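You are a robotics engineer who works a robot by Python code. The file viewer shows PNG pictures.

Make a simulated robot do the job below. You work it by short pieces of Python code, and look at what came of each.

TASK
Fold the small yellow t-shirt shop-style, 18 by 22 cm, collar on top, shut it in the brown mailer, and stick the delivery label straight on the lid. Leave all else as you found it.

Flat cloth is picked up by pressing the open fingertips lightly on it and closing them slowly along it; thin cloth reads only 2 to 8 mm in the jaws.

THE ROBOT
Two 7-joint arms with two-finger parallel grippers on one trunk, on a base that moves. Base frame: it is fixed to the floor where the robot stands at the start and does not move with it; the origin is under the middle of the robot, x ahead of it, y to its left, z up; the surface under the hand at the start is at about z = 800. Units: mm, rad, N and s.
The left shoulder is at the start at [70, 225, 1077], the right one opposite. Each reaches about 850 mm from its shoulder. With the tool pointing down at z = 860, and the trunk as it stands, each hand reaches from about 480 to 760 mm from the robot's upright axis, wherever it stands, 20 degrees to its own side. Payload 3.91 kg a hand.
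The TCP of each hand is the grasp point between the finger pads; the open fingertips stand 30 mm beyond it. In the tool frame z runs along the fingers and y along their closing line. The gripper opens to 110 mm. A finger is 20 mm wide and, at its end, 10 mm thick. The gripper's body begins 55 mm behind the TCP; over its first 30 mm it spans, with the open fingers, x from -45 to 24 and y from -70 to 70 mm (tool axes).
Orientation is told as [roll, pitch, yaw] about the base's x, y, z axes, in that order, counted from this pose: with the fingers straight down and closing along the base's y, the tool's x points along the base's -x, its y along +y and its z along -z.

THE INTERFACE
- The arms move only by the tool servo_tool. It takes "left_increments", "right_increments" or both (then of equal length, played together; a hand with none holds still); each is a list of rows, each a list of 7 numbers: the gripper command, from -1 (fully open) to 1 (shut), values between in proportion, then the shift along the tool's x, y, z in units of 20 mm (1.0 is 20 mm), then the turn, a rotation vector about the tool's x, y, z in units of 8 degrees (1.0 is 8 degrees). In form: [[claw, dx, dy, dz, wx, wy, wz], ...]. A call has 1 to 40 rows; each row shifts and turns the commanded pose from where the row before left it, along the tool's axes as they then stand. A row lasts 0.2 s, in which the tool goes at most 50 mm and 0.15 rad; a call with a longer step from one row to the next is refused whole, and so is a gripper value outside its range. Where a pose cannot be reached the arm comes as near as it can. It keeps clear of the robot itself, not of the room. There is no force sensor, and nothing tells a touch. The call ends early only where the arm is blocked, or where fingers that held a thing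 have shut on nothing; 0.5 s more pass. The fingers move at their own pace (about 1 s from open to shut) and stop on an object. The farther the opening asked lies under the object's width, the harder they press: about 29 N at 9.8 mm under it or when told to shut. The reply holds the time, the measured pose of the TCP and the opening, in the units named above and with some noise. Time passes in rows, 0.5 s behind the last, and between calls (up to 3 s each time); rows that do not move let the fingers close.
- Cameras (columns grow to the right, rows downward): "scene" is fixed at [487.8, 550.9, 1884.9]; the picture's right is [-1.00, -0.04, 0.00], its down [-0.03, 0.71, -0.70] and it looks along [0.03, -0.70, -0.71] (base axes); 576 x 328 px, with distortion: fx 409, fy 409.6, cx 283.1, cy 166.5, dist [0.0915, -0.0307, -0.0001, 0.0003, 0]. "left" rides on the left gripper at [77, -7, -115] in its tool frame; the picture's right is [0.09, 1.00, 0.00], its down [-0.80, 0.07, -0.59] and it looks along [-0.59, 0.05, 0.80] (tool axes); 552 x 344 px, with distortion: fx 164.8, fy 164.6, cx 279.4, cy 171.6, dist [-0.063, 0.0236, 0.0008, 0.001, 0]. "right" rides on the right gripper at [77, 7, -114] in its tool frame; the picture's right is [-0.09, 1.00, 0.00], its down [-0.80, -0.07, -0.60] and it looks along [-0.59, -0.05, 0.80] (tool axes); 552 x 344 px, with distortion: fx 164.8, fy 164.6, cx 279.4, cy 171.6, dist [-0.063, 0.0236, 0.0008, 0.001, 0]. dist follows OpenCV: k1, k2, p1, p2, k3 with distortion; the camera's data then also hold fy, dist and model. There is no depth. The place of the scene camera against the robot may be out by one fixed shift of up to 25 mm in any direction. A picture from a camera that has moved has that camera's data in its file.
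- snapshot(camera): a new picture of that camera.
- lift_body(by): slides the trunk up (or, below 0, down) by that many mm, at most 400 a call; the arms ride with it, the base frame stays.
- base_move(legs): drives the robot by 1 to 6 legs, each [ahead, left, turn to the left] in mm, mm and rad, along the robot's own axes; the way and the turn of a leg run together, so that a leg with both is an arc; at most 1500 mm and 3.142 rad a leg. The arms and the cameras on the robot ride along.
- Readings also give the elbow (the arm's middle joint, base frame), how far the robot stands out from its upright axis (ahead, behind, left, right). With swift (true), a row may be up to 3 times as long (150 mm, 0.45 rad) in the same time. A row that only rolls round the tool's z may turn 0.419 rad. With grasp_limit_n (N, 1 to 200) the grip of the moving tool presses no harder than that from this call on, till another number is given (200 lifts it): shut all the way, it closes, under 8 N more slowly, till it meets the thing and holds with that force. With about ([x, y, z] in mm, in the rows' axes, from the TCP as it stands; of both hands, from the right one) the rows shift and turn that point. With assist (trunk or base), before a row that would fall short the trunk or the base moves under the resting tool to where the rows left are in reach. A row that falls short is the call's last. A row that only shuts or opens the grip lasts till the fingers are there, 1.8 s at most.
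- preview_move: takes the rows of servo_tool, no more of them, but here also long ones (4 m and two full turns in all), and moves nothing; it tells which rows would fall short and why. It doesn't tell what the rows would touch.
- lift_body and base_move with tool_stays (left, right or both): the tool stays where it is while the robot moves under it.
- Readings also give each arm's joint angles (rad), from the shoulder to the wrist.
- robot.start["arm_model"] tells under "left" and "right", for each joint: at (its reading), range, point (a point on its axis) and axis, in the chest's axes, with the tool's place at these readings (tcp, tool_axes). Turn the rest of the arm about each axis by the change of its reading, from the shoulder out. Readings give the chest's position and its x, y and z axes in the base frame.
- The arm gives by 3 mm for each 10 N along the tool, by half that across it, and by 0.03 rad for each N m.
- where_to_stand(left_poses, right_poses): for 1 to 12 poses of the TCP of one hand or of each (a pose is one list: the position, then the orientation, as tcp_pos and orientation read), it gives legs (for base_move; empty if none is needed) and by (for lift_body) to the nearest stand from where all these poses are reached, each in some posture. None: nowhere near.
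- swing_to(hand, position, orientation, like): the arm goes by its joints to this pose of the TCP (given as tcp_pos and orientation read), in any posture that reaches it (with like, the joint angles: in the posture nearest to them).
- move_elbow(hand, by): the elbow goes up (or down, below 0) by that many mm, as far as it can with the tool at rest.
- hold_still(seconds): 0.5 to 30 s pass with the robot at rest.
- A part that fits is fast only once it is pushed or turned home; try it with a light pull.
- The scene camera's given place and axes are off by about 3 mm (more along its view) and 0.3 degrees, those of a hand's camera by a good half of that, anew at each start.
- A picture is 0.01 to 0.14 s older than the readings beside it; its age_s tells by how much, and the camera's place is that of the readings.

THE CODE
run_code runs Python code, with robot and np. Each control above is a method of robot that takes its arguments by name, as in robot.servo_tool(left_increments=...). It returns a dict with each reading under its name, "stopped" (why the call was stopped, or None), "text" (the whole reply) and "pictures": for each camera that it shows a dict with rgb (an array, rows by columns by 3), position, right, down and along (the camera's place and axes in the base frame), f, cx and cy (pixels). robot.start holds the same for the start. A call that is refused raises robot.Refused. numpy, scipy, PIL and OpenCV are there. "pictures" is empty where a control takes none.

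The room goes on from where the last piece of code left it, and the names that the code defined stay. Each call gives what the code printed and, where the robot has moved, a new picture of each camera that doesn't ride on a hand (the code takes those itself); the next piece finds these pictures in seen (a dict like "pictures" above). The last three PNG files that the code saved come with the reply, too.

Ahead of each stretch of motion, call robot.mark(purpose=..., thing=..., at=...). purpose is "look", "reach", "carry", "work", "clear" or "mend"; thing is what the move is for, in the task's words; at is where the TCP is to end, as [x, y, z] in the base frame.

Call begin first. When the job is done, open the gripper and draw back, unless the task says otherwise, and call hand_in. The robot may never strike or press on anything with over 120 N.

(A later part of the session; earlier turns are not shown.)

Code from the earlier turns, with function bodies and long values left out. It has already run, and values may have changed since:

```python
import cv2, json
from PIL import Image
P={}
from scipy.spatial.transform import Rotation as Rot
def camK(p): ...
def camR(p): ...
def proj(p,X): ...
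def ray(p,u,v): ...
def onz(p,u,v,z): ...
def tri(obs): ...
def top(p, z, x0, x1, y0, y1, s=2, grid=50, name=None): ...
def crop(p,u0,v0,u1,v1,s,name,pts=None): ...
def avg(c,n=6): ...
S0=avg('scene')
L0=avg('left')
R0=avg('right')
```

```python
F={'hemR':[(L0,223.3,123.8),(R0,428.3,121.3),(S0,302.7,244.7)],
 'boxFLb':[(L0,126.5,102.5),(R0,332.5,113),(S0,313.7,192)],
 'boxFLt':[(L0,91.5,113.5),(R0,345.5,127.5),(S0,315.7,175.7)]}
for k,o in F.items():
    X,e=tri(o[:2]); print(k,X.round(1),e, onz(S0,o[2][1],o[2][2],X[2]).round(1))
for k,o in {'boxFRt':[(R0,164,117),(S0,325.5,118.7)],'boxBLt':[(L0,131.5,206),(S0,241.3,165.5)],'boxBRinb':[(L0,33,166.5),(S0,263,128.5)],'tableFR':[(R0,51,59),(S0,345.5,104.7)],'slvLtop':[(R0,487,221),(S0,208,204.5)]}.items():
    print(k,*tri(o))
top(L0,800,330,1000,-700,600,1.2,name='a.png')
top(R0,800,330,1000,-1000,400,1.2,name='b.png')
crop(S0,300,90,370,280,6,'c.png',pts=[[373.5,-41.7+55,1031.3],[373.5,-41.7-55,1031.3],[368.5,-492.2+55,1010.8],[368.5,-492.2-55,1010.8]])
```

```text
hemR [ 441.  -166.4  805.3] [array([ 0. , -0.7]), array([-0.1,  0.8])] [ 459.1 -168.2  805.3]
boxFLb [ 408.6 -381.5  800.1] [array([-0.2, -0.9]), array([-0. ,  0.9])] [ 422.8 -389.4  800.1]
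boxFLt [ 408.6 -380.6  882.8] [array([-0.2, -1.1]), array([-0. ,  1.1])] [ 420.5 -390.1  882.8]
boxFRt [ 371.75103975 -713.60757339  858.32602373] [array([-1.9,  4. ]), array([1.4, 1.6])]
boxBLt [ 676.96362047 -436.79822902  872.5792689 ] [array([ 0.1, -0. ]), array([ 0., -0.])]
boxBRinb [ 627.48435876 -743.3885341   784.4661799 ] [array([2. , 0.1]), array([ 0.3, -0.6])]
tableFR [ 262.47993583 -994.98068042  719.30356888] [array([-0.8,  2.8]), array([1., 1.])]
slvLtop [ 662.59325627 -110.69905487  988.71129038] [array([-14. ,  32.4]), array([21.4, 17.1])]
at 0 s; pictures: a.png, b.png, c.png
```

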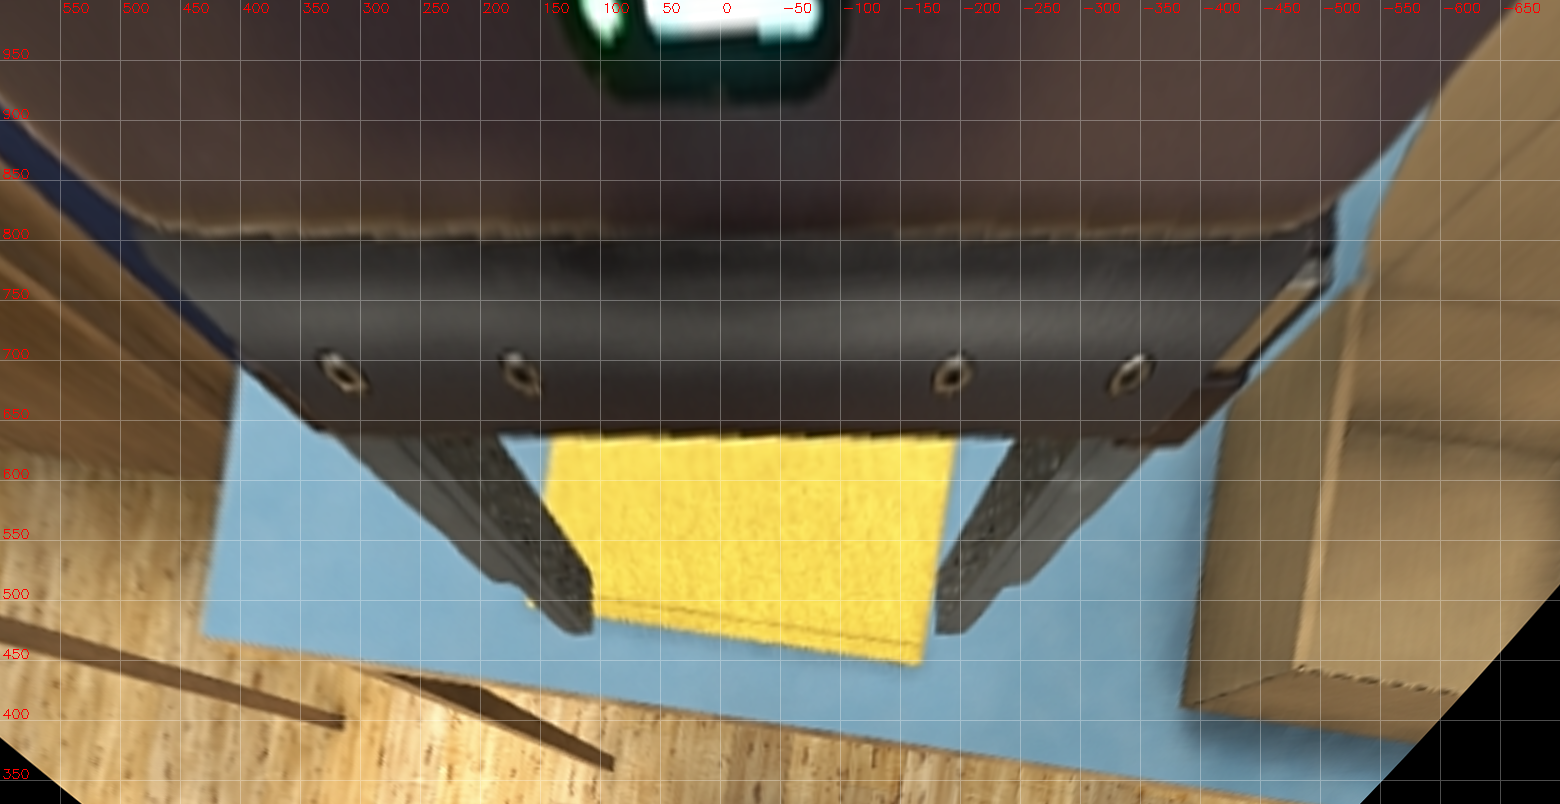

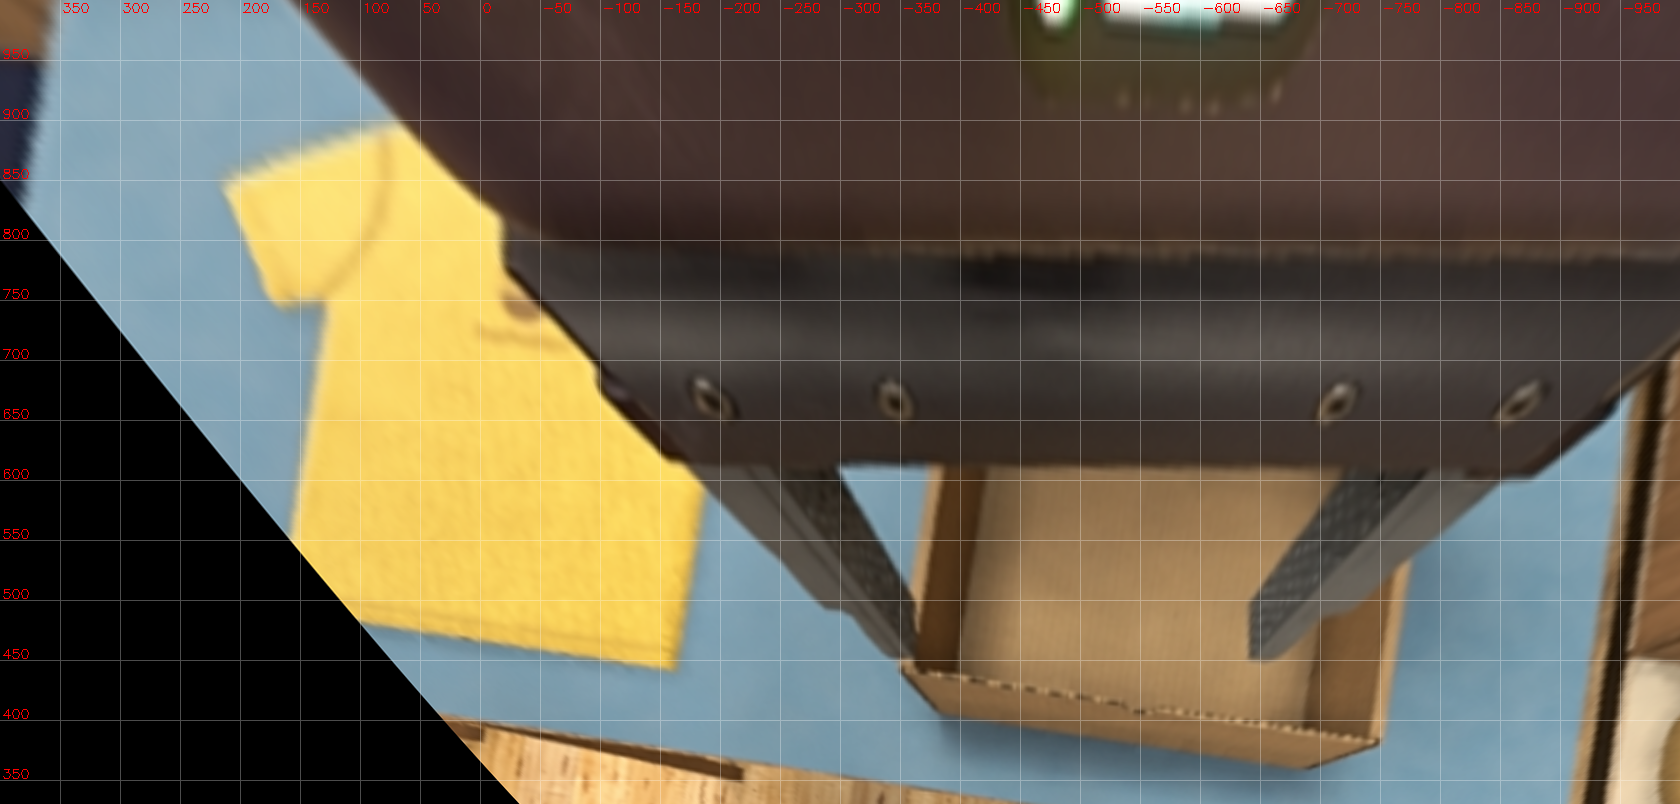

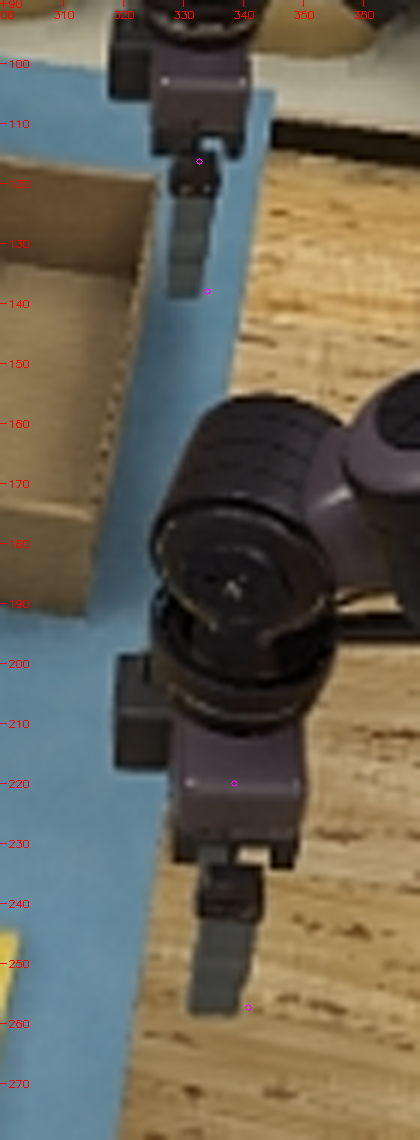

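```python
from scipy.optimize import least_squares
# known 3D points -> scene pixels
CAL=[([373.5,-41.7+65,1031.3],(335.0,258.6),1),([368.5,-492.2+65,1010.8],(330,139),1),
     ([443,-165.5,803],(302.7,244.7),.5),([408.6,-381.5,800.1],(313.7,192),.5),([408.6,-380.6,882.8],(315.7,175.7),.5)]
def adj(p,x):
    q=dict(p); q['position']=np.array(p['position'])+x[:3]; Rm=Rot.from_rotvec(x[3:6]).as_matrix()
    for k in ['right','down','along']: q[k]=Rm@np.array(p[k])
    return q
def fitS():
    def res(x):
        q=adj(S0,x); r=[w*(proj(q,X)[0]-uv)/.4 for X,uv,w in CAL]
        return np.concatenate(r+[x[:3]/14,x[3:]/.004])
    s=least_squares(res,np.zeros(6),x_scale=[1,1,1,.001,.001,.001]); print(s.x.round(4),(s.fun[:-6]*.4).round(1)); return s.x
SX=fitS(); S=adj(S0,SX)
for n,(u,v,z) in dict(hemR=(302.7,244.7,803),pitR=(222,231,803),slvlo=(229.5,222.3,803),slvhi=(208.5,204,803),shR=(175,230,803),nkR=(156,248,803),colR=(150,251.5,803),colL=(134,284,803),nkL=(136,288,803),
   bFLb=(313.7,192,800),bBLb=(243,181.3,800),bFLt=(315.7,175.7,882),bBLt=(241.3,165.5,882),bFRt=(325.5,118.7,882),bBRt=(262.5,110.5,882),tFR=(345.5,104.7,800),tBR=(215,88.5,800),tF=(319,278,800),tB=(120,261,800)).items():
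    print(n,onz(S,u,v,z).round(1))
print(onz(R0,164,117,882),onz(R0,186,104.5,800),onz(R0,51,59,800),onz(L0,449.5,152.5,800),onz(L0,351.5,152.5,803),onz(R0,492,204.5,803),onz(R0,487,221,803))
AM=robot.start['arm_model']
def fk(h,q,full=False):
    m=AM[h]; T=np.eye(4); pts=[];axs=[]
    for i in range(7):
        a=np.array(m['axis'][i]);a/=np.linalg.norm(a);p=np.array(m['point'][i])
        pts.append(T[:3,:3]@p+T[:3,3]);axs.append(T[:3,:3]@a)
        Rm=cv2.Rodrigues(a*(q[i]-m['at'][i]))[0]; A=np.eye(4);A[:3,:3]=Rm;A[:3,3]=p-Rm@p; T=T@A
    P=T[:3,:3]@np.array(m['tcp'])+T[:3,3]; Rt=T[:3,:3]@np.array(m['tool_axes']).T
    return (P,Rt,np.array(pts),np.array(axs)) if full else (P,Rt)
RD=np.diag([-1.,1,-1])
def ori2R(o): return Rot.from_euler('xyz',o).as_matrix()@RD
def R2ori(Rm): return Rot.from_matrix(Rm@RD).as_euler('xyz')
print(robot.where_to_stand(left_poses=[[880,20,830,0,0,-.16]],right_poses=[[500,85,830,0,0,-.16]]))
print(robot.where_to_stand(left_poses=[[470,-90,830,0,0,-.16]],right_poses=[[850,-155,830,0,0,-.16]]))
print([m for m in dir(robot) if not m.startswith('_')])
```

```text
[-1.37584e+01  5.46470e+00  2.41900e-01  6.00000e-04  1.40000e-03
  1.50000e-03] [ 0.1  0.  -0.1 -0.2  0.3 -0.3  0.   0.2 -0.3  0.4]
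hemR [ 444.7 -163.5  803. ]
pitR [ 702.9 -203.1  803. ]
slvlo [ 683.8 -238.1  803. ]
slvhi [ 765.1 -310.7  803. ]
shR [ 852.5 -200.9  803. ]
nkR [ 894.4 -132.7  803. ]
colR [ 909.1 -119.8  803. ]
colL [924.  -12.7 803. ]
nkL [ 9.146e+02 -8.000e-01  8.030e+02]
bFLb [ 408.8 -383.4  800. ]
bBLb [ 661.3 -421.9  800. ]
bFLt [ 406.6 -384.7  882. ]
bBLt [ 661.3 -420.5  882. ]
bFRt [ 366.1 -687.6  882. ]
bBRt [ 613.2 -726.9  882. ]
tFR [ 268.7 -888.4  800. ]
tBR [ 851.7 -979.8  800. ]
tF [396.  -54.5 800. ]
tB [989.2 -86.4 800. ]
[ 359.01146204 -688.60403255  882.        ] [ 359.42735645 -689.03910652  800.        ] [ 264.05841198 -895.2744593   800.        ] [469.34031548 431.18762411 800.        ] [493.0940726  159.22193602 803.        ] [743.8570896  166.34516207 803.        ] [834.96123499 209.87808709 803.        ]
{'stopped': None, 'text': 'legs: [[375.0, -75.0, 0.0]]\nby: 200.0', 'legs': [[375.0, -75.0, 0.0]], 'by': 200.0, 'pictures': {}}
{'stopped': None, 'text': 'legs: [[150.0, -75.0, 0.0], [0.0, 0.0, 0.524]]\nby: 0.0', 'legs': [[150.0, -75.0, 0.0], [0.0, 0.0, 0.524]], 'by': 0.0, 'pictures': {}}
['Refused', 'start']
at 0 s; pictures: scene
```

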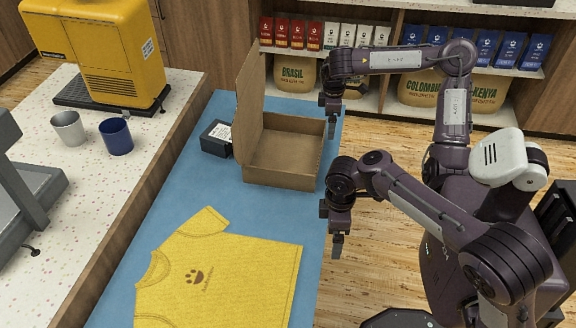

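```python
TH=np.radians(-8.7)
RT=Rot.from_euler('z',TH).as_matrix()
def W(u,w,z): return RT@np.array([u,w,z],float)
def UW(X): return np.array(X,float)@RT
LIM={h:np.array(AM[h]['range']) for h in AM}
def ik(h,P,Rt,q0,iters=60,mg=.03):
    q=np.array(q0,float);lo=LIM[h][:,0]+mg;hi=LIM[h][:,1]-mg
    q=np.clip(q,lo,hi)
    for it in range(iters):
        p,r,pts,axs=fk(h,q,True)
        e=np.r_[(P-p)/300,cv2.Rodrigues(Rt@r.T)[0].ravel()]
        if np.linalg.norm(e)<2e-3: return q,True
        J=np.vstack([np.cross(axs,p-pts).T/300,axs.T])
        act=np.ones(7,bool)
        for k in range(3):
            Ja=J*act; dq=Ja.T@np.linalg.solve(Ja@Ja.T+2e-3*np.eye(6),e)
            bad=((q<=lo)&(dq<0))|((q>=hi)&(dq>0))
            if not bad.any(): break
            act&=~bad
        n=np.abs(dq).max()
        q=np.clip(q+dq*min(1,.4/max(n,1e-9)),lo,hi)
    return q,False
rng=np.random.default_rng(0)
def ikany(h,P,Rt,n=6,q0=None):
    for i in range(n):
        s=q0 if (i==0 and q0 is not None) else rng.uniform(LIM[h][:,0],LIM[h][:,1])
        q,ok=ik(h,np.array(P,float),Rt,s,35)
        if ok: return q
    return None
import time;t0=time.time()
for dz in [-150,-250,-350,-450]:
    print('dz',dz)
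    for x in range(800,150,-75):
        print(x,''.join('#' if ikany('right',[x,y,dz],ori2R([0,0,0]),4,AM['right']['at']) is not None else '.' for y in range(300,-700,-75)))
    print(time.time()-t0)
```

```text
dz -150
800 ..............
725 .......#......
650 .....#..#.....
575 .......#.###..
500 ...##..#######
425 ...#.#########
350 ...#...#######
275 ..#......#####
200 ..#.#.....####
2.493495464324951
dz -250
800 ..............
725 .......#......
650 ......##.#.#..
575 ...##.#.#####.
500 ....#..######.
425 ......########
350 ..#....#######
275 .....#...#####
200 ..#.......####
5.005937099456787
dz -350
800 ..............
725 ..............
650 .....#####....
575 ...##.######..
500 ...###########
425 ..###.########
350 ..#....#######
275 ..#....#######
200 .##......#####
7.4194254875183105
dz -450
800 ..............
725 ..............
650 .....###......
575 ...#########..
500 ...#####.####.
425 ..########.###
350 ..##.#.#######
275 ..############
200 ..#...########
9.809337139129639
at 0 s; pictures: none, as the robot has not moved
```

```python
def skew(a): return np.array([[0,-a[2],a[1]],[a[2],0,-a[0]],[-a[1],a[0],0]])
AX={h:[np.array(a)/np.linalg.norm(a) for a in AM[h]['axis']] for h in AM}
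def fkb(h,Q):
    m=AM[h];N=len(Q);Rm=np.tile(np.eye(3),(N,1,1));t=np.zeros((N,3));pts=np.zeros((N,7,3));axs=np.zeros((N,7,3))
    for i in range(7):
        a=AX[h][i];p=np.array(m['point'][i]);K=skew(a);d=Q[:,i]-m['at'][i]
        pts[:,i]=Rm@p+t;axs[:,i]=Rm@a
        A=np.eye(3)+np.sin(d)[:,None,None]*K+(1-np.cos(d))[:,None,None]*(K@K)
        Rm=Rm@A; t=pts[:,i]-Rm@p
    return Rm@np.array(m['tcp'])+t, Rm@np.array(m['tool_axes']).T, pts, axs
def ikb(h,P,Rt,Q0,iters=50,mg=.04):
    lo=LIM[h][:,0]+mg;hi=LIM[h][:,1]-mg;Q=np.clip(np.array(Q0,float),lo,hi)
    for it in range(iters+1):
        p,r,pts,axs=fkb(h,Q)
        e=np.c_[(P-p)/300,Rot.from_matrix(Rt@r.transpose(0,2,1)).as_rotvec()]
        if it==iters or np.linalg.norm(e,axis=1).max()<1e-3: break
        J=np.concatenate([np.cross(axs,p[:,None]-pts)/300,axs],2).transpose(0,2,1)
        act=np.ones(Q.shape,bool)
        for k in range(2):
            Ja=J*act[:,None,:]
            dq=(Ja.transpose(0,2,1)@np.linalg.solve(Ja@Ja.transpose(0,2,1)+1e-3*np.eye(6),e[...,None]))[...,0]
            act&=~(((Q<=lo)&(dq<0))|((Q>=hi)&(dq>0)))
        Q=np.clip(Q+dq*np.minimum(1,.4/np.maximum(np.abs(dq).max(1),1e-9))[:,None],lo,hi)
    return Q,np.linalg.norm(e,axis=1)<4e-3,pts
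def sols(h,P,Rt,n=200,mg=.04):
    Q,ok,pts=ikb(h,np.array(P,float),Rt,rng.uniform(LIM[h][:,0],LIM[h][:,1],(n,7)),mg=mg); return Q[ok],pts[ok]
def rmap(h,dz,o,n=30):
    xs=np.arange(850,100,-50);ys=np.arange(400,-750,-50)*(1 if h=='right' else 1)+(0 if h=='right' else 350)
    G=np.array([[x,y,dz] for x in xs for y in ys],float);Pn=np.repeat(G,n,0)
    Q,ok,pts=ikb(h,Pn,ori2R(o),rng.uniform(LIM[h][:,0],LIM[h][:,1],(len(Pn),7)),35)
    return xs,ys,ok.reshape(len(xs),len(ys),n).sum(2)
t0=time.time()
for dz in [-50,-250,-400]:
    out=[rmap('right',dz,[0,pt,0],20) for pt in [0,-.5]]
    print('dz',dz,'y from',out[0][1][0],'to',out[0][1][-1])
    for i,x in enumerate(out[0][0]): print(x,'   '.join(''.join('.' if c==0 else str(min(c,9)) for c in o[2][i]) for o in out))
print(time.time()-t0)
```

```text
dz -50 y from 400 to -700
850 .......................   .......................
800 .......................   ...........9768........
750 .......................   ........7999999962.....
700 ..........454131.......   .......8897997789996...
650 ..................1....   .......969824999799995.
600 ..........2312.2...2...   ......8611.344796989998
550 .......14231133...1217.   .....378223641785699999
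500 ......36324123234673757   .....1222.3975399888999
450 ......24432444659579899   .....32113.458756733875
400 .....113.11945436935679   .....1.311..33459429549
350 .....42.1..645244275789   .....112112....54357695
300 ....1234312.32353563598   .....142.1......1755771
250 ....5111124....62964469   .....4212........667253
200 ....323.12........32575   .....1143........1.4655
150 ....54412........121463   .....1513........323166
dz -250 y from 400 to -700
850 .......................   .......................
800 .......................   ..........998895.......
750 .......................   .......999947999796....
700 .........98275674......   ......88996998988989...
650 .......958457846813....   .....58999899999999979.
600 .......62355452328927..   .....699579599999999997
550 ......3411134318999995.   .....598968897779999999
500 ......33232261687699997   ....3984496998999999999
450 .....142631569549679999   ....4947648596999999999
400 .....2211..559465697899   ....3961666299999999999
350 .....24111..37548787769   ....6.2219.....69999699
300 .....132321...598999997   ......321........999999
250 .....21223......9865899   .......3.........898999
200 .....2121........719497   .................13.666
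150 ......311........976896   ..................88589
dz -400 y from 400 to -700
850 .......................   .......................
800 .......................   .......................
750 .......................   .........96958998......
700 .......................   .......496989999999....
650 ........7577797753.....   ......659897679989998..
600 .......3989519999933...   .....96789998999989998.
550 ......899789696999984..   ....7459999996997999898
500 ......8999997898899685.   ....9799989778999999999
450 .....198599976499799954   ....7899968788999989999
400 .....659949967959999995   ...96778949898999999999
350 .....667445657949999999   ...59766969888997999999
300 ....6257565679799999999   ...86339978889999999999
250 ....5694554279999999999   ...947468889..999999999
200 ....4745774629999999999   ...346697986...79999999
150 ...15355986....99999999   ....34664988...89999999
7.688634157180786
at 0 s; pictures: none, as the robot has not moved
```

```python
def TR(roll=0,pitch=0,yaw=0):
    # tool rotation in the table frame: yaw first, then pitch about w, then roll about u
    return RT@Rot.from_euler('x',roll).as_matrix()@Rot.from_euler('y',pitch).as_matrix()@Rot.from_euler('z',yaw).as_matrix()@RD
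def tipP(u,w,z,Rm): return W(u,w,z)-30*Rm[:,2]   # TCP for a fingertip place
def pose(u,w,z,roll=0,pitch=0,yaw=0):
    Rm=TR(roll,pitch,yaw); return (tipP(u,w,z,Rm),Rm)
def tochest(st,P,Rm):
    u0,w0,hd,cz=st; Rz=Rot.from_euler('z',TH+hd).as_matrix()
    return Rz.T@(P-W(u0,w0,cz))-[2,-2,0],Rz.T@Rm
def track(h,st,poses,n=60,mg=.08):
    Q=None
    for P,Rm in poses:
        p,r=tochest(st,P,Rm)
        if Q is None:
            Q,_=sols(h,p,r,n,mg); Qs=[Q]
        else:
            Q2,ok,_=ikb(h,p,r,Q,25,mg); ok&=np.abs(Q2-Q).max(1)<1.5; Q=Q2[ok]; Qs=[a[ok] for a in Qs]+[Q]
        if len(Q)==0: return None
    return np.array(Qs)
def path1(u,pt):
    return [pose(u,160,800,0,pt),pose(u-10,140,1000,0,pt),pose(u-25,130,1180,0,pt),pose(u-25,-50,970,0,pt),pose(u-25,60,870,0,pt),pose(u-25,130,810,-.4,pt)]
t0=time.time()
for u0 in [150,200]:
  for hd in [0.2,.4,.6]:
    for cz in [1076,1150,1220]:
        s=''
        for w0 in [-150,-75,0,75,150]:
            st=(u0,w0,hd,cz)
            a=track('right',st,path1(872,-.45),30); b=track('left',st,path1(487,0),30)
            s+=' %2d/%2d'%(0 if a is None else a.shape[1],0 if b is None else b.shape[1])
        print(u0,hd,cz,s)
print(time.time()-t0)
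```

```text
150 0.2 1076   0/ 0  0/ 0  0/ 0  0/ 0  0/ 0
150 0.2 1150   0/ 0  0/ 0  0/ 0  0/ 0  3/ 0
150 0.2 1220   0/ 0  0/ 0  0/ 0  0/ 0  4/ 0
150 0.4 1076   0/ 0  0/ 0  0/ 0  0/ 0  0/ 0
150 0.4 1150   0/ 0  0/ 0  0/ 0  0/ 0  3/ 0
150 0.4 1220   0/ 0  0/ 0  0/ 0  2/ 0  3/ 0
150 0.6 1076   0/ 0  0/ 0  0/ 0  0/ 0  0/ 0
150 0.6 1150   0/ 3  0/ 0  5/ 0  5/ 0  0/ 0
150 0.6 1220   0/ 6  0/ 0  4/ 0  1/ 0  7/ 0
200 0.2 1076   0/ 0  0/ 0  0/ 0  0/ 0  4/ 0
200 0.2 1150   0/ 0  0/ 0  0/ 0  3/ 0  4/ 0
200 0.2 1220   0/ 0  0/ 0  0/ 0  4/ 0  2/ 0
200 0.4 1076   0/ 0  0/ 0  0/ 0  0/ 0  0/ 0
200 0.4 1150   0/ 0  0/ 0  4/ 0  1/ 0  5/ 0
200 0.4 1220   0/ 0  1/ 0  3/ 0  3/ 0  5/ 0
200 0.6 1076   0/ 0  0/ 0  0/ 0  0/ 0  0/ 0
200 0.6 1150   0/ 0  0/ 0  0/ 0  0/ 0  0/ 0
200 0.6 1220   0/ 0  0/ 0  0/ 0  0/ 0  0/ 0
6.532552719116211
at 0 s; pictures: none, as the robot has not moved
```

```python
def feas(h,st,poses,n=40,mg=.08):
    PR=[tochest(st,*p) for p in poses]
    Pn=np.repeat([a for a,b in PR],n,0);Rn=np.repeat([b for a,b in PR],n,0)
    Q,ok,_=ikb(h,Pn,Rn,rng.uniform(LIM[h][:,0],LIM[h][:,1],(len(Pn),7)),35,mg)
    return ok.reshape(len(poses),n).sum(1)
pts_=[.3,0,-.3,-.6,-.9]
def show(st,h,wps):
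    ps=[pose(u,w,z,ro,pt) for u,w,z,ro in wps for pt in pts_]
    c=feas(h,st,ps,30).reshape(len(wps),-1)
    return ' '.join(''.join('.' if k==0 else str(min(9,k)) for k in r) for r in c)
def wp(u): return [(u,160,800,0),(u,130,1000,0),(u,110,1180,0),(u,-70,970,0),(u,110,810,-.4)]
for u0 in [130,200]:
  for hd in [0,.3,.6]:
    for w0 in [0,100,200]:
        st=(u0,w0,hd,1150)
        print(st,show(st,'right',wp(865)),' | ',show(st,'left',wp(485)))
```

```text
(130, 0, 0, 1150) ..... ....9 ....9 ..999 .....  |  549.. 4.... ..... .413. 499..
(130, 100, 0, 1150) ...99 ...99 ...99 ..999 ...99  |  ..899 2.31. 3..2. .55.. 56899
(130, 200, 0, 1150) ..999 ..999 ..699 ..999 ..998  |  43949 2223. 5.... ..... 88799
(130, 0, 0.3, 1150) ..999 ..899 ..799 .6999 ...99  |  35999 4.... 533.. .22.. 49999
(130, 100, 0.3, 1150) ..999 .6999 ..329 ..999 ..999  |  52489 33131 4...3 ..... 56999
(130, 200, 0.3, 1150) .8999 .1599 ...29 .4999 .7999  |  ..789 .455. ....3 ..... 89999
(130, 0, 0.6, 1150) .9999 .4589 ...28 .9999 ..999  |  37999 492.9 9412. ....6 36999
(130, 100, 0.6, 1150) .9999 ..999 ..319 39799 .9999  |  .6999 .1.29 ..2.3 ..... 67899
(130, 200, 0.6, 1150) 69999 .1999 ..179 99999 47999  |  ..489 ..... ..... ..... ..999
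(200, 0, 0, 1150) ....9 ....9 ....9 .3799 ....9  |  ..... ..... ...5. 3.11. 96...
(200, 100, 0, 1150) ..999 ..979 ..379 ..599 ..999  |  324.9 24... 7.4.. 76... 36..9
(200, 200, 0, 1150) .6999 .1599 ...58 ..899 .8999  |  21354 3212. 634.. ..... 59999
(200, 0, 0.3, 1150) .8999 .4599 ...39 .6699 ..899  |  2.9.. 4.... .3... 521.. 458..
(200, 100, 0.3, 1150) .9999 ..695 ..736 .8799 .8999  |  24999 17.2. 4..31 ..... 39999
(200, 200, 0.3, 1150) 39999 .7699 ..329 .8999 41999  |  .4889 4312. 5..2. ..... 89999
(200, 0, 0.6, 1150) 49999 .43.9 ..13. .9999 91699  |  55999 55... 424.. ..... 69999
(200, 100, 0.6, 1150) .9999 .77.8 ..39. 19499 .7989  |  ..998 41541 72..3 ..... 44899
(200, 200, 0.6, 1150) 28999 .5999 .5258 99999 25999  |  ..249 ..... ....7 ..... .1999
at 0 s; pictures: none, as the robot has not moved
```

```python
def wp2(u): return [(u,160,800,0),(u,130,900,0),(u,40,820,0),(u,-50,720,0),(u,-50,900,0),(u,130,740,-.4)]
for u0 in [60,130]:
  for hd in [0.15,.35,.55]:
    for w0 in [-60,20,100]:
        st=(u0,w0,hd,1160)
        print(st,show(st,'right',wp2(865)),' | ',show(st,'left',wp2(490)))
def cur(r,h): return np.array(r[h+'_tcp_pos'],float),ori2R(r[h+'_orientation'])
def rowto(A,B,claw):
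    d=A[1].T@(B[0]-A[0])/20; w=Rot.from_matrix(A[1].T@B[1]).as_rotvec()/np.radians(8)
    return [float(claw)]+[float(x) for x in d]+[float(x) for x in w]
A=cur(robot.start,'left')
B=(A[0]+[50,150,-250],A[1])
r=robot.preview_move(left_increments=[rowto(A,B,-1)]); print(r)
B=(A[0]+[-100,-150,-250],A[1])
r=robot.preview_move(left_increments=[rowto(A,B,-1)]); print(r)
```

```text
(60, -60, 0.15, 1160) ..... ..... ....9 ....9 ...99 .....  |  26999 7499. 34999 29999 32599 46999
(60, 20, 0.15, 1160) ..... ....9 ...99 ...99 ..999 .....  |  45899 44.39 59579 .9799 ..194 39999
(60, 100, 0.15, 1160) ....9 ...99 ...99 ...99 ..999 .....  |  12789 57199 .2999 ..599 ...85 88999
(60, -60, 0.35, 1160) ..... ....9 ...99 ...99 ..999 .....  |  74999 4.599 73999 .9999 .3499 49699
(60, 20, 0.35, 1160) ...99 ...99 ..999 ..999 ..999 .....  |  46999 45499 .4999 ..999 ...94 38899
(60, 100, 0.35, 1160) ...99 ..999 ..999 ..999 ..999 ...99  |  .6999 .7397 ..577 ...9. ....8 73999
(60, -60, 0.55, 1160) ...89 ...99 ..999 ..999 .4999 .....  |  .3999 .3798 .3979 ..999 ..593 44299
(60, 20, 0.55, 1160) ..999 ..999 ..999 ..999 .6999 ...99  |  .6988 .4699 ..799 ...99 ....9 .5999
(60, 100, 0.55, 1160) ..999 .4999 .9999 ..999 .5999 ...99  |  ..999 ..399 ...99 ..... ..... .7999
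(130, -60, 0.15, 1160) ..... ....9 ..998 ..999 ..999 .....  |  64969 38... 6.999 59999 33599 76989
(130, 20, 0.15, 1160) ...99 ..599 ..999 ..999 .4999 .....  |  34999 1.3.. 64999 59699 13229 48789
(130, 100, 0.15, 1160) ..999 ..999 .5999 ..999 .8999 ...99  |  4.999 21269 45859 ..939 ....7 49999
(130, -60, 0.35, 1160) ...99 ..999 ..899 ..999 .8999 .....  |  24999 2254. 12799 59999 6.299 44999
(130, 20, 0.35, 1160) ..998 ..999 .7999 .7999 .2999 ...99  |  44999 39269 6.479 .5997 ...35 69999
(130, 100, 0.35, 1160) .6999 .8999 .5999 .9999 46999 ..999  |  56999 43199 ..949 ..99. ....9 79999
(130, -60, 0.55, 1160) ..899 ..999 .9999 .9999 43999 ...99  |  24999 24199 45779 .9999 ...89 38699
(130, 20, 0.55, 1160) .5899 .3899 99999 .9999 .4999 ..999  |  88999 33679 ..899 ..999 ...43 79399
(130, 100, 0.55, 1160) .6999 55999 49999 .9999 .9999 .9999  |  .2999 .6.99 ..749 ..... ..... 57999
{'stopped': None, 'text': 'left hand would fall short: row 1 (row 1: joint 3, 7 at its end (1 is at the shoulder); short by 22.0 mm and 0.0 rad; another posture of the arm reaches the last pose; with assist the robot looks for a place from which the rows are in reach)', 'left hand would fall short': 'row 1 (row 1: joint 3, 7 at its end (1 is at the shoulder); short by 22.0 mm and 0.0 rad; another posture of the arm reaches the last pose; with assist the robot looks for a place from which the rows are in reach)', 'pictures': {}}
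{'stopped': None, 'text': "left hand would fall short: row 1 (row 1: the arm would meet the robot's body; short by 98.0 mm and 0.0 rad; the last pose is in reach with the trunk moved by -400.0 mm; with assist the robot looks for a place from which the rows are in reach)", 'left hand would fall short': "row 1 (row 1: the arm would meet the robot's body; short by 98.0 mm and 0.0 rad; the last pose is in reach with the trunk moved by -400.0 mm; with assist the robot looks for a place from which the rows are in reach)", 'pictures': {}}
at 0 s; pictures: scene
```

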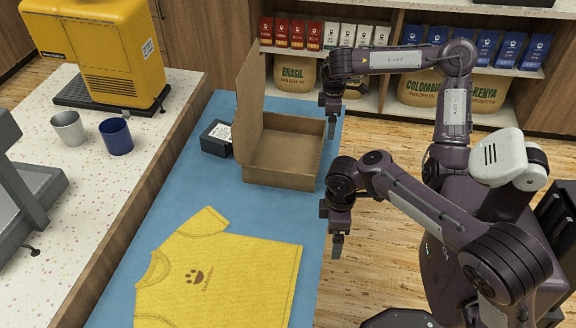

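```python
np.set_printoptions(linewidth=200,suppress=True,precision=2)
def pth(u,pt): return [pose(u,w,z,ro,pt) for u,w,z,ro in [(u,160,900,0),(u,160,800,0),(u,130,900,0),(u,40,820,0),(u,-50,720,0),(u,-50,900,0),(u,40,820,0),(u,130,740,-.3)]]
def lst(h,st,poses,n=150,k=8):
    a=track(h,st,poses,n)
    if a is None: print(h,'none'); return
    mg=np.minimum(a-LIM[h][:,0],LIM[h][:,1]-a).min(2).min(0)
    idx=np.argsort(a[0,:,2]); idx=idx[np.linspace(0,len(idx)-1,min(k,len(idx))).astype(int)]
    print(h,a.shape[1])
    for i in idx: print('  ',a[0,i],a[1,i],'elbow',fkb(h,a[1,i:i+1])[2][0,3].round(),'mg',mg[i].round(2))
    return a
for st in [(130,20,.45,1160),(130,-10,.55,1160)]:
  for pr,pl in [(-.4,-.35),(-.5,-.5)]:
    print(st,pr,pl); lst('right',st,pth(865,pr)); lst('left',st,pth(490,pl))
```

```text
(130, 20, 0.45, 1160) -0.4 -0.35
right 58
   [ 1.66  0.23 -1.76  0.74 -1.3  -0.15  2.54] [ 1.49  0.19 -1.81  0.65 -1.12 -0.17  2.51] elbow [ 364. -259.  -27.] mg 0.09
   [ 1.61  0.23 -1.61  0.71 -1.33 -0.27  2.47] [ 1.45  0.2  -1.67  0.63 -1.14 -0.28  2.43] elbow [ 363. -262.  -37.] mg 0.08
   [ 1.51  0.24 -1.32  0.67 -1.39 -0.52  2.35] [ 1.36  0.21 -1.38  0.61 -1.17 -0.51  2.27] elbow [ 358. -268.  -58.] mg 0.08
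   [ 0.91  0.01 -0.36  1.05  0.54 -1.63  0.18] [ 0.8  -0.05 -0.27  0.92  0.51 -1.38  0.19] elbow [ 296. -203. -193.] mg 0.24
   [ 0.88  0.03 -0.3   1.1   0.2  -1.64  0.47] [ 0.78  0.01 -0.3   0.97  0.2  -1.42  0.48] elbow [ 293. -221. -198.] mg 0.26
   [ 0.88  0.04 -0.25  1.11 -0.09 -1.64  0.7 ] [ 0.79  0.05 -0.3   0.98 -0.06 -1.42  0.74] elbow [ 294. -233. -196.] mg 0.25
   [ 0.91  0.05 -0.19  1.06 -0.49 -1.63  1.04] [ 0.84  0.1  -0.33  0.94 -0.43 -1.39  1.09] elbow [ 302. -248. -185.] mg 0.21
   [ 1.14 -0.28  0.07  0.67  1.39 -1.15 -0.79] [ 0.97 -0.29  0.16  0.68  1.09 -1.   -0.55] elbow [ 317. -139. -144.] mg 0.08
left none
(130, 20, 0.45, 1160) -0.5 -0.5
right 54
   [ 1.88  0.19 -2.29  1.02 -1.02  0.11  2.91] [ 1.68  0.15 -2.32  0.91 -0.89  0.03  2.92] elbow [ 366. -254.   19.] mg 0.08
   [ 1.51  0.31 -1.41  0.87 -1.34 -0.55  2.47] [ 1.35  0.29 -1.48  0.81 -1.11 -0.56  2.39] elbow [ 354. -290.  -59.] mg 0.11
   [ 0.89 -0.02 -0.43  1.06  0.93 -1.53 -0.13] [ 0.77 -0.13 -0.24  0.94  0.81 -1.23 -0.11] elbow [ 287. -181. -199.] mg 0.24
   [ 0.92 -0.07 -0.39  1.    1.08 -1.49 -0.3 ] [ 0.79 -0.18 -0.16  0.91  0.9  -1.17 -0.24] elbow [ 290. -167. -193.] mg 0.2
   [ 0.82  0.08 -0.36  1.2   0.11 -1.59  0.6 ] [ 0.73  0.08 -0.39  1.07  0.12 -1.37  0.63] elbow [ 280. -238. -210.] mg 0.34
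   [ 1.01  0.15 -0.32  0.98 -1.11 -1.48  1.71] [ 0.95  0.24 -0.63  0.92 -0.86 -1.2   1.69] elbow [ 316. -284. -157.] mg 0.08
   [ 0.87  0.11 -0.27  1.15 -0.55 -1.57  1.16] [ 0.8   0.17 -0.45  1.03 -0.47 -1.34  1.22] elbow [ 294. -266. -192.] mg 0.29
   [ 1.04 -0.32  0.07  0.84  1.38 -1.05 -0.82] [ 0.87 -0.32  0.12  0.83  1.07 -0.93 -0.55] elbow [ 298. -131. -169.] mg 0.08
left 20
   [ 0.58  0.31 -1.25  2.26  0.91 -1.93  0.03] [ 0.27  0.31 -1.21  2.12  1.01 -1.58 -0.19] elbow [ 153.  299. -279.] mg 0.08
   [ 0.58  0.31 -1.25  2.26  0.91 -1.93  0.03] [ 0.27  0.31 -1.21  2.12  1.01 -1.58 -0.19] elbow [ 153.  299. -279.] mg 0.08
   [ 0.58  0.31 -1.25  2.26  0.91 -1.93  0.03] [ 0.27  0.31 -1.21  2.12  1.01 -1.58 -0.19] elbow [ 153.  299. -279.] mg 0.08
   [ 0.52  0.3  -1.2   2.27  0.81 -1.91  0.06] [ 0.24  0.31 -1.17  2.13  0.89 -1.57 -0.11] elbow [ 144.  301. -281.] mg 0.08
   [ 0.43  0.28 -1.11  2.28  0.65 -1.89  0.13] [ 0.19  0.32 -1.11  2.14  0.71 -1.55  0.01] elbow [ 132.  303. -284.] mg 0.08
   [ 0.19  0.15 -0.86  2.3   0.11 -1.86  0.35] [ 0.07  0.3  -0.91  2.17  0.11 -1.54  0.41] elbow [ 101.  300. -290.] mg 0.1
   [ 0.16  0.12 -0.82  2.3   0.02 -1.86  0.39] [ 0.06  0.29 -0.88  2.17  0.02 -1.54  0.47] elbow [  97.  297. -291.] mg 0.1
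   [ 0.11  0.08 -0.77  2.3  -0.1  -1.86  0.44] [ 0.04  0.27 -0.84  2.17 -0.11 -1.54  0.56] elbow [  93.  293. -292.] mg 0.09
(130, -10, 0.55, 1160) -0.4 -0.35
right 44
   [ 1.66  0.32 -1.74  0.79 -1.32 -0.18  2.59] [ 1.49  0.28 -1.79  0.71 -1.14 -0.2   2.57] elbow [ 359. -288.  -26.] mg 0.08
   [ 1.58  0.33 -1.53  0.75 -1.37 -0.35  2.5 ] [ 1.42  0.3  -1.59  0.69 -1.18 -0.36  2.46] elbow [ 356. -292.  -42.] mg 0.08
   [ 0.93  0.05 -0.38  1.01  0.85 -1.64 -0.05] [ 0.82 -0.06 -0.2   0.89  0.78 -1.34 -0.05] elbow [ 299. -202. -189.] mg 0.15
   [ 1.02 -0.04 -0.32  0.84  1.24 -1.54 -0.45] [ 0.88 -0.15 -0.05  0.79  1.01 -1.2  -0.34] elbow [ 309. -177. -171.] mg 0.08
   [ 0.86  0.1  -0.27  1.14  0.2  -1.66  0.51] [ 0.76  0.07 -0.27  1.02  0.2  -1.44  0.53] elbow [ 287. -240. -203.] mg 0.23
   [ 0.86  0.1  -0.21  1.15 -0.1  -1.66  0.75] [ 0.76  0.11 -0.27  1.02 -0.08 -1.45  0.79] elbow [ 288. -252. -201.] mg 0.22
   [ 1.08 -0.13 -0.15  0.74  1.39 -1.37 -0.66] [ 0.91 -0.18  0.02  0.77  1.06 -1.15 -0.41] elbow [ 312. -169. -165.] mg 0.08
   [ 0.94  0.11 -0.11  1.03 -0.82 -1.64  1.35] [ 0.87  0.2  -0.33  0.92 -0.71 -1.37  1.41] elbow [ 305. -276. -175.] mg 0.08
left none
(130, -10, 0.55, 1160) -0.5 -0.5
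right 50
   [ 1.84  0.3  -2.18  1.03 -1.11  0.01  2.88] [ 1.65  0.26 -2.23  0.93 -0.96 -0.05  2.9 ] elbow [ 361. -284.   14.] mg 0.1
   [ 1.63  0.39 -1.7   0.94 -1.29 -0.34  2.65] [ 1.47  0.35 -1.76  0.87 -1.1  -0.37  2.62] elbow [ 354. -307.  -31.] mg 0.16
   [ 1.53  0.39 -1.47  0.91 -1.35 -0.51  2.56] [ 1.38  0.37 -1.54  0.85 -1.13 -0.52  2.5 ] elbow [ 349. -313.  -53.] mg 0.1
   [ 0.84  0.11 -0.41  1.17  0.64 -1.6   0.19] [ 0.72  0.03 -0.31  1.04  0.61 -1.34  0.19] elbow [ 279. -225. -212.] mg 0.3
   [ 0.81  0.14 -0.37  1.22  0.34 -1.61  0.45] [ 0.7   0.09 -0.35  1.09  0.34 -1.38  0.47] elbow [ 275. -245. -215.] mg 0.31
   [ 0.8   0.15 -0.32  1.24  0.04 -1.61  0.69] [ 0.7   0.15 -0.36  1.11  0.07 -1.4   0.73] elbow [ 275. -260. -213.] mg 0.32
   [ 0.82  0.16 -0.24  1.21 -0.42 -1.61  1.07] [ 0.75  0.21 -0.38  1.09 -0.35 -1.38  1.14] elbow [ 282. -279. -202.] mg 0.28
   [ 0.99 -0.14 -0.18  0.89  1.39 -1.3  -0.65] [ 0.81 -0.19 -0.03  0.9   1.04 -1.08 -0.39] elbow [ 295. -166. -187.] mg 0.08
left 25
   [ 0.58  0.26 -1.22  2.2   1.04 -1.93 -0.21] [ 0.21  0.18 -1.12  2.05  1.15 -1.56 -0.54] elbow [ 139.  264. -290.] mg 0.08
   [ 0.57  0.26 -1.22  2.2   1.02 -1.92 -0.21] [ 0.21  0.18 -1.12  2.06  1.13 -1.56 -0.52] elbow [ 137.  264. -290.] mg 0.08
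   [ 0.47  0.23 -1.13  2.22  0.84 -1.89 -0.14] [ 0.15  0.2  -1.06  2.08  0.92 -1.54 -0.37] elbow [ 123.  268. -293.] mg 0.08
   [ 0.22  0.11 -0.87  2.25  0.28 -1.84  0.11] [ 0.04  0.21 -0.88  2.12  0.29 -1.52  0.08] elbow [  93.  273. -296.] mg 0.12
   [ 0.19  0.09 -0.84  2.25  0.2  -1.83  0.14] [ 0.03  0.2  -0.86  2.12  0.22 -1.52  0.14] elbow [  90.  272. -296.] mg 0.12
   [ 0.09 -0.01 -0.72  2.25 -0.12 -1.83  0.29] [-0.    0.18 -0.76  2.13 -0.12 -1.52  0.38] elbow [  82.  265. -298.] mg 0.12
   [-0.05 -0.25 -0.52  2.23 -0.71 -1.87  0.55] [-0.01  0.08 -0.6   2.09 -0.75 -1.53  0.82] elbow [  80.  239. -300.] mg 0.08
   [-0.07 -0.32 -0.47  2.21 -0.86 -1.89  0.61] [-0.01  0.05 -0.56  2.08 -0.92 -1.54  0.94] elbow [  83.  230. -300.] mg 0.08
at 0 s; pictures: none, as the robot has not moved
```

```python
from scipy.interpolate import PchipInterpolator
from scipy.spatial.transform import Slerp
print('legs',UW(onz(L0,341,97,0)),UW(onz(L0,140,45,0)),UW(onz(L0,427,123,0)))
print('base front',onz(L0,295,45,250),onz(L0,295,45,150),onz(L0,245,15,250),onz(L0,335,30,250))
d=ray(S,419,260);print('trunk',S['position']+d*(0-S['position'][1])/d[1])
r=robot.snapshot(camera='scene');print(r['text'][:300])
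def readings(): return robot.snapshot(camera='scene')
ST=(130,10,.5,1160)
def chest2base(r,p,Rm): 
    C=np.array(r['chest axes']).T; return C@p+np.array(r['chest position']),C@Rm
pre={'left':tochest(ST,*pose(490,160,950,0,-.75)),'right':tochest(ST,*pose(700,90,980,0,-.75))}
like={}
for h,q0 in [('left',[.2,.2,-.86,2.25,.1,-1.7,.4]),('right',[.5,.15,-.35,1.6,0,-1.6,.6])]:
    Q,ok,_=ikb(h,pre[h][0],pre[h][1],np.array([q0]),60,.1); like[h]=Q[0]; print(h,pre[h][0],Q,ok)
    Qs=np.linspace(AM[h]['at'],Q[0],9); p,rr,pts,_=fkb(h,Qs)
    for a,b,c in zip(p,pts[:,3],pts[:,5]): print('  tcp',(a+[3,-2,1160]).round(),'elbow',(b+[3,-2,1160]).round(),'wrist',(c+[3,-2,1160]).round())
```

```text
legs [437.89 460.03   0.  ] [ 444.09 -802.18    0.  ] [ 440.76 1175.38    0.  ]
base front [258.01  20.4  250.  ] [253.89  27.85 150.  ] [ 173.59 -203.66  250.  ] [188.48 187.3  250.  ]
trunk [ 167.97    0.   1006.41]
taken
left [ 367.9   -29.15 -188.05] [[ 0.51  0.37 -1.19  2.41  0.62 -1.72  0.23]] [ True]
  tcp [ 371.  -40. 1147.] elbow [ 171.  223. 1443.] wrist [ 370.  -39. 1337.]
  tcp [ 355. -112. 1073.] elbow [ 246.  234. 1404.] wrist [ 364.  -62. 1256.]
  tcp [ 311. -189. 1045.] elbow [ 307.  245. 1344.] wrist [ 337.  -77. 1197.]
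  tcp [ 273. -247. 1071.] elbow [ 348.  257. 1271.] wrist [ 304.  -83. 1162.]
  tcp [ 274. -267. 1122.] elbow [ 366.  268. 1189.] wrist [ 275.  -78. 1147.]
  tcp [ 318. -243. 1156.] elbow [ 360.  280. 1105.] wrist [ 258.  -63. 1143.]
  tcp [ 375. -185. 1137.] elbow [ 331.  292. 1027.] wrist [ 253.  -39. 1140.]
  tcp [ 403. -107. 1065.] elbow [282. 304. 962.] wrist [ 255.   -7. 1130.]
  tcp [371. -31. 972.] elbow [217. 316. 914.] wrist [ 257.   31. 1111.]
right [ 518.63 -191.26 -158.05] [[ 0.46  0.45 -0.5   2.16  0.   -1.91  0.96]] [False]
  tcp [ 366. -490. 1128.] elbow [  71. -417. 1392.] wrist [ 364. -489. 1318.]
  tcp [ 409. -515. 1058.] elbow [  67. -469. 1337.] wrist [ 373. -506. 1244.]
  tcp [ 467. -506. 1002.] elbow [  70. -505. 1271.] wrist [ 387. -493. 1173.]
  tcp [ 525. -470.  970.] elbow [  81. -523. 1199.] wrist [ 404. -455. 1115.]
  tcp [ 570. -422.  963.] elbow [ 100. -522. 1127.] wrist [ 420. -398. 1077.]
  tcp [ 594. -370.  972.] elbow [ 124. -502. 1059.] wrist [ 431. -329. 1061.]
  tcp [ 593. -319.  984.] elbow [ 152. -465. 1000.] wrist [ 434. -257. 1068.]
  tcp [ 569. -262.  992.] elbow [ 182. -413.  954.] wrist [ 427. -190. 1095.]
  tcp [ 524. -195.  999.] elbow [ 209. -348.  924.] wrist [ 407. -135. 1136.]
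at 0 s; pictures: none, as the robot has not moved
```

```python
def swing_eval(h,q0,q1):
    Qs=np.linspace(q0,q1,25); p,rr,pts,_=fkb(h,Qs)
    d=p[-1]-p[0]; t=np.clip((p-p[0])@d/(d@d),0,1); dev=np.linalg.norm(p-p[0]-t[:,None]*d,axis=1).max()
    return dev,min(p[0,2],p[-1,2])-p[:,2].min(),p
for h,ps in [('left',[pose(490,160,930,0,-.6),pose(490,160,900,0,-.5),pose(520,110,950,0,-.8)]),('right',[pose(620,30,930,0,-.7),pose(660,60,920,0,-.7)])]:
  for pz in ps:
    p,Rm=tochest(ST,*pz); Q,_=sols(h,p,Rm,300,.08); Q=Q[Q[:,5]<-.8]; Q=Q[np.argsort(Q[:,4])]
    print(h,p)
    for q in Q[np.linspace(0,len(Q)-1,6).astype(int)] if len(Q) else []:
        dev,sink,pp=swing_eval(h,np.array(AM[h]['at']),q); print('  ',q,'dev %.0f sink %.0f maxu %.0f'%(dev,sink,(pp@RT)[:,0].max()))
```

```text
left [ 370.98  -30.83 -205.24]
   [-0.09 -0.32 -0.5   2.31 -0.96 -1.9   0.74] dev 330 sink 0 maxu 395
   [-0.09 -0.31 -0.5   2.31 -0.94 -1.9   0.74] dev 329 sink 0 maxu 395
   [ 0.06 -0.02 -0.69  2.34 -0.35 -1.83  0.51] dev 301 sink 0 maxu 402
   [ 0.33  0.22 -0.98  2.34  0.36 -1.83  0.23] dev 271 sink 0 maxu 422
   [ 0.58  0.3  -1.22  2.32  0.83 -1.88  0.05] dev 255 sink 0 maxu 439
   [ 0.76  0.33 -1.37  2.3   1.11 -1.93 -0.05] dev 246 sink 0 maxu 449
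left [ 373.22  -32.06 -233.67]
   [-0.09 -0.32 -0.48  2.23 -0.93 -1.92  0.72] dev 326 sink 0 maxu 407
   [-0.06 -0.24 -0.53  2.24 -0.77 -1.89  0.66] dev 319 sink 0 maxu 408
   [ 0.06 -0.03 -0.69  2.27 -0.3  -1.85  0.46] dev 299 sink 0 maxu 418
   [ 0.21  0.13 -0.88  2.27  0.19 -1.85  0.25] dev 281 sink 0 maxu 431
   [ 0.49  0.26 -1.16  2.24  0.79 -1.9  -0.  ] dev 261 sink 0 maxu 453
   [ 0.59  0.28 -1.25  2.23  0.97 -1.93 -0.07] dev 255 sink 0 maxu 461
left [ 369.31  -86.9  -189.1 ]
   [ 0.06 -0.29 -0.62  2.21 -1.39 -1.82  1.34] dev 260 sink 0 maxu 380
   [ 0.08 -0.25 -0.64  2.22 -1.32 -1.8   1.32] dev 257 sink 0 maxu 380
   [ 0.23 -0.01 -0.81  2.26 -0.77 -1.71  1.09] dev 242 sink 0 maxu 383
   [ 0.56  0.24 -1.23  2.29  0.34 -1.68  0.53] dev 232 sink 0 maxu 404
   [ 0.86  0.24 -1.53  2.25  1.01 -1.74  0.21] dev 236 sink 0 maxu 424
   [ 1.07  0.19 -1.71  2.21  1.39 -1.82  0.06] dev 240 sink 0 maxu 435
right [ 420.64 -206.1  -207.05]
right [ 470.13 -198.95 -217.05]
   [ 0.15  0.12 -0.14  2.25 -0.86 -1.93  1.4 ] dev 169 sink 68 maxu 558
   [ 0.15  0.15 -0.16  2.26 -0.8  -1.92  1.38] dev 169 sink 66 maxu 561
   [ 0.25  0.55 -0.5   2.28  0.01 -1.86  1.05] dev 171 sink 22 maxu 600
   [ 0.45  0.73 -0.8   2.27  0.5  -1.88  0.85] dev 180 sink 0 maxu 624
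   [ 0.65  0.81 -1.06  2.26  0.81 -1.92  0.72] dev 188 sink 0 maxu 636
   [ 0.68  0.82 -1.1   2.25  0.86 -1.93  0.71] dev 189 sink 0 maxu 637
at 0 s; pictures: none, as the robot has not moved
```

```python
def brief(r):
    s='t %.1f stopped %s'%(r['t'],r['stopped'])
    for h in ['left','right']:
        P,Rm=cur(r,h); tip=UW(P+30*Rm[:,2])
        s+='\n %s tip(uwz) %s ori %s gap %.1f q %s'%(h,tip.round(1),np.round(R2ori(RT.T@Rm),3),r[h+'_finger_gap'],np.round(r[h+'_joint angles'],2))
    b=r['robot x, y, heading']; s+='\n base uw %s hd %.3f chest z %.1f'%(UW([b[0],b[1],0])[:2].round(1),b[2]-TH,r['chest position'][2])
    print(s)
robot.mark(purpose='reach',thing='yellow t-shirt',at=[float(x) for x in pose(490,160,803,0,-.5)[0]])
r=robot.lift_body(by=124); brief(r)
ST0=(130,10,.5,1160)
def swing(h,p,Rm,like):
    try:
        r=robot.swing_to(hand=h,position=[float(x) for x in p],orientation=[float(x) for x in R2ori(Rm)],like=[float(x) for x in like]); brief(r); return r
    except robot.Refused as e: print('refused',e); return None
p,Rm=chest2base(r,*tochest(ST0,*pose(520,110,950,0,-.8)))
r2=swing('left',p,Rm,[0.45,0.2,-1.1,2.29,0.1,-1.68,0.65])
```

```text
t 2.1 stopped None
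 left tip(uwz) [ 376.3   14.8 1154.7] ori [0.   0.   0.15] gap 109.8 q [ 2.83  0.04 -2.13  1.79 -0.71  1.12 -2.82]
 right tip(uwz) [ 439.5 -430.8 1134.3] ori [0.   0.   0.15] gap 109.8 q [ 0.08  2.45 -0.15  1.73 -1.35  0.86  1.73]
 base uw [ 1.2 -0.1] hd 0.151 chest z 1200.6
refused it found no way there; nothing moved
at 2 s; pictures: scene
```

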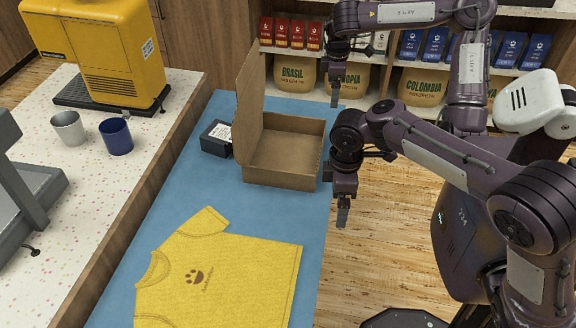

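```python
L1=avg('left',4);R1=avg('right',4);S1=adj(avg('scene',4),SX)
q0=np.array(r['left_joint angles']);tp,tR=tochest(ST0,*pose(490,160,900,0,-.5))
best=[]
for i in range(6000):
    q=np.array([.5,.2,-1.1,2.1,.2,-1.4,.3])+rng.normal(size=7)*[.4,.25,.35,.25,.6,.4,.5]
    if (q<LIM['left'][:,0]+.1).any() or (q>LIM['left'][:,1]-.1).any(): continue
    p,Rm=fk('left',q)
    ang=np.linalg.norm(Rot.from_matrix(Rm@tR.T).as_rotvec())
    if np.linalg.norm(p-tp)>220 or ang>.9 or p[2]<-260: continue
    dev,sink,pp=swing_eval('left',q0,q)
    best.append((dev,sink,np.linalg.norm(p-tp),ang,p,q,pp[:,0].min(),pp[:,1].min()))
best.sort(key=lambda b:max(b[0],170)*3+b[2]+b[3]*100)
for b in best[:12]: print(np.round(b[:4],2),b[4],b[5],np.round(b[6:]))
```

```text
[173.35   0.    57.22   0.47] [ 427.13  -40.05 -251.13] [ 0.83  0.49 -1.43  2.18 -0.09 -1.51  1.17] [ 368. -212.]
[173.59   0.    62.83   0.59] [ 413.54  -47.09 -187.89] [ 0.9   0.56 -1.44  2.33  0.07 -1.42  0.95] [ 344. -211.]
[129.17   0.    89.51   0.67] [ 352.22 -117.   -214.78] [ 0.68  0.31 -1.28  2.26 -0.47 -1.46  0.94] [ 309. -228.]
[167.36   0.    70.     0.87] [ 415.68  -78.09 -202.4 ] [ 0.58  0.25 -0.93  2.19 -1.04 -1.42  0.93] [ 318. -215.]
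[159.15   0.   107.51   0.52] [ 355.11 -137.87 -239.56] [ 0.66  0.24 -1.39  2.15  0.   -1.49  0.66] [ 312. -263.]
[168.53   0.    89.02   0.83] [ 359.15 -105.33 -185.12] [ 0.65  0.43 -1.33  2.35  0.08 -1.32  0.34] [ 282. -239.]
[164.96   0.    95.1    0.85] [ 433.56 -105.52 -236.33] [ 0.62  0.55 -1.19  2.12 -0.16 -0.79  0.64] [ 318. -222.]
[173.88   0.    90.72   0.82] [ 434.35  -46.75 -168.27] [ 0.95  0.67 -1.54  2.33  0.41 -1.11  0.54] [ 334. -206.]
[160.29   4.55 130.78   0.65] [ 309.29 -125.15 -167.7 ] [ 0.52  0.08 -1.22  2.31 -0.29 -1.79  0.55] [ 249. -269.]
[158.55   0.   111.71   0.86] [ 475.03  -76.63 -222.31] [ 1.07  0.47 -1.61  2.07  0.14 -1.27  0.59] [ 368. -216.]
[142.8   0.  158.6   0.4] [ 267.25 -147.66 -257.34] [ 0.23  0.1  -1.17  2.22 -0.5  -1.61  0.87] [ 239. -265.]
[153.08   0.   141.66   0.58] [ 457.75 -133.84 -183.03] [ 0.82  0.29 -1.11  2.03 -0.63 -1.15  1.73] [ 342. -238.]
at 2 s; pictures: none, as the robot has not moved
```

```python
q=best[0][5]; p,Rm=chest2base(r,*fk('left',q)); print(p,R2ori(Rm))
r2=swing('left',p,Rm,q)
if r2:
    p,Rm=chest2base(r2,*tochest(ST0,*pose(660,60,920,0,-.7)))
    r3=swing('right',p,Rm,[0.25,0.55,-0.5,2.28,0,-1.86,1.05])
```

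```text
[429.98 -42.02 948.1 ] [ 0.29 -0.9  -0.59]
t 7.7 stopped None
 left tip(uwz) [455.3  21.8 930.1] ori [ 0.29 -0.9  -0.44] gap 109.8 q [ 0.86  0.5  -1.48  2.2   0.02 -1.51  1.1 ]
 right tip(uwz) [ 439.2 -430.9 1134.9] ori [0.   0.   0.15] gap 109.8 q [ 0.08  2.45 -0.15  1.73 -1.35  0.86  1.73]
 base uw [ 1.2 -0.1] hd 0.151 chest z 1200.4
t 12.5 stopped None
 left tip(uwz) [455.2  22.1 930.1] ori [ 0.29 -0.9  -0.44] gap 109.8 q [ 0.84  0.5  -1.44  2.19 -0.09 -1.51  1.18]
 right tip(uwz) [ 516.2 -133.4  957.7] ori [ 0.   -0.7  -0.35] gap 109.8 q [ 0.24  0.55 -0.5   2.29  0.01 -1.86  1.06]
 base uw [ 1.2 -0.1] hd 0.151 chest z 1200.6
at 12 s; pictures: scene
```

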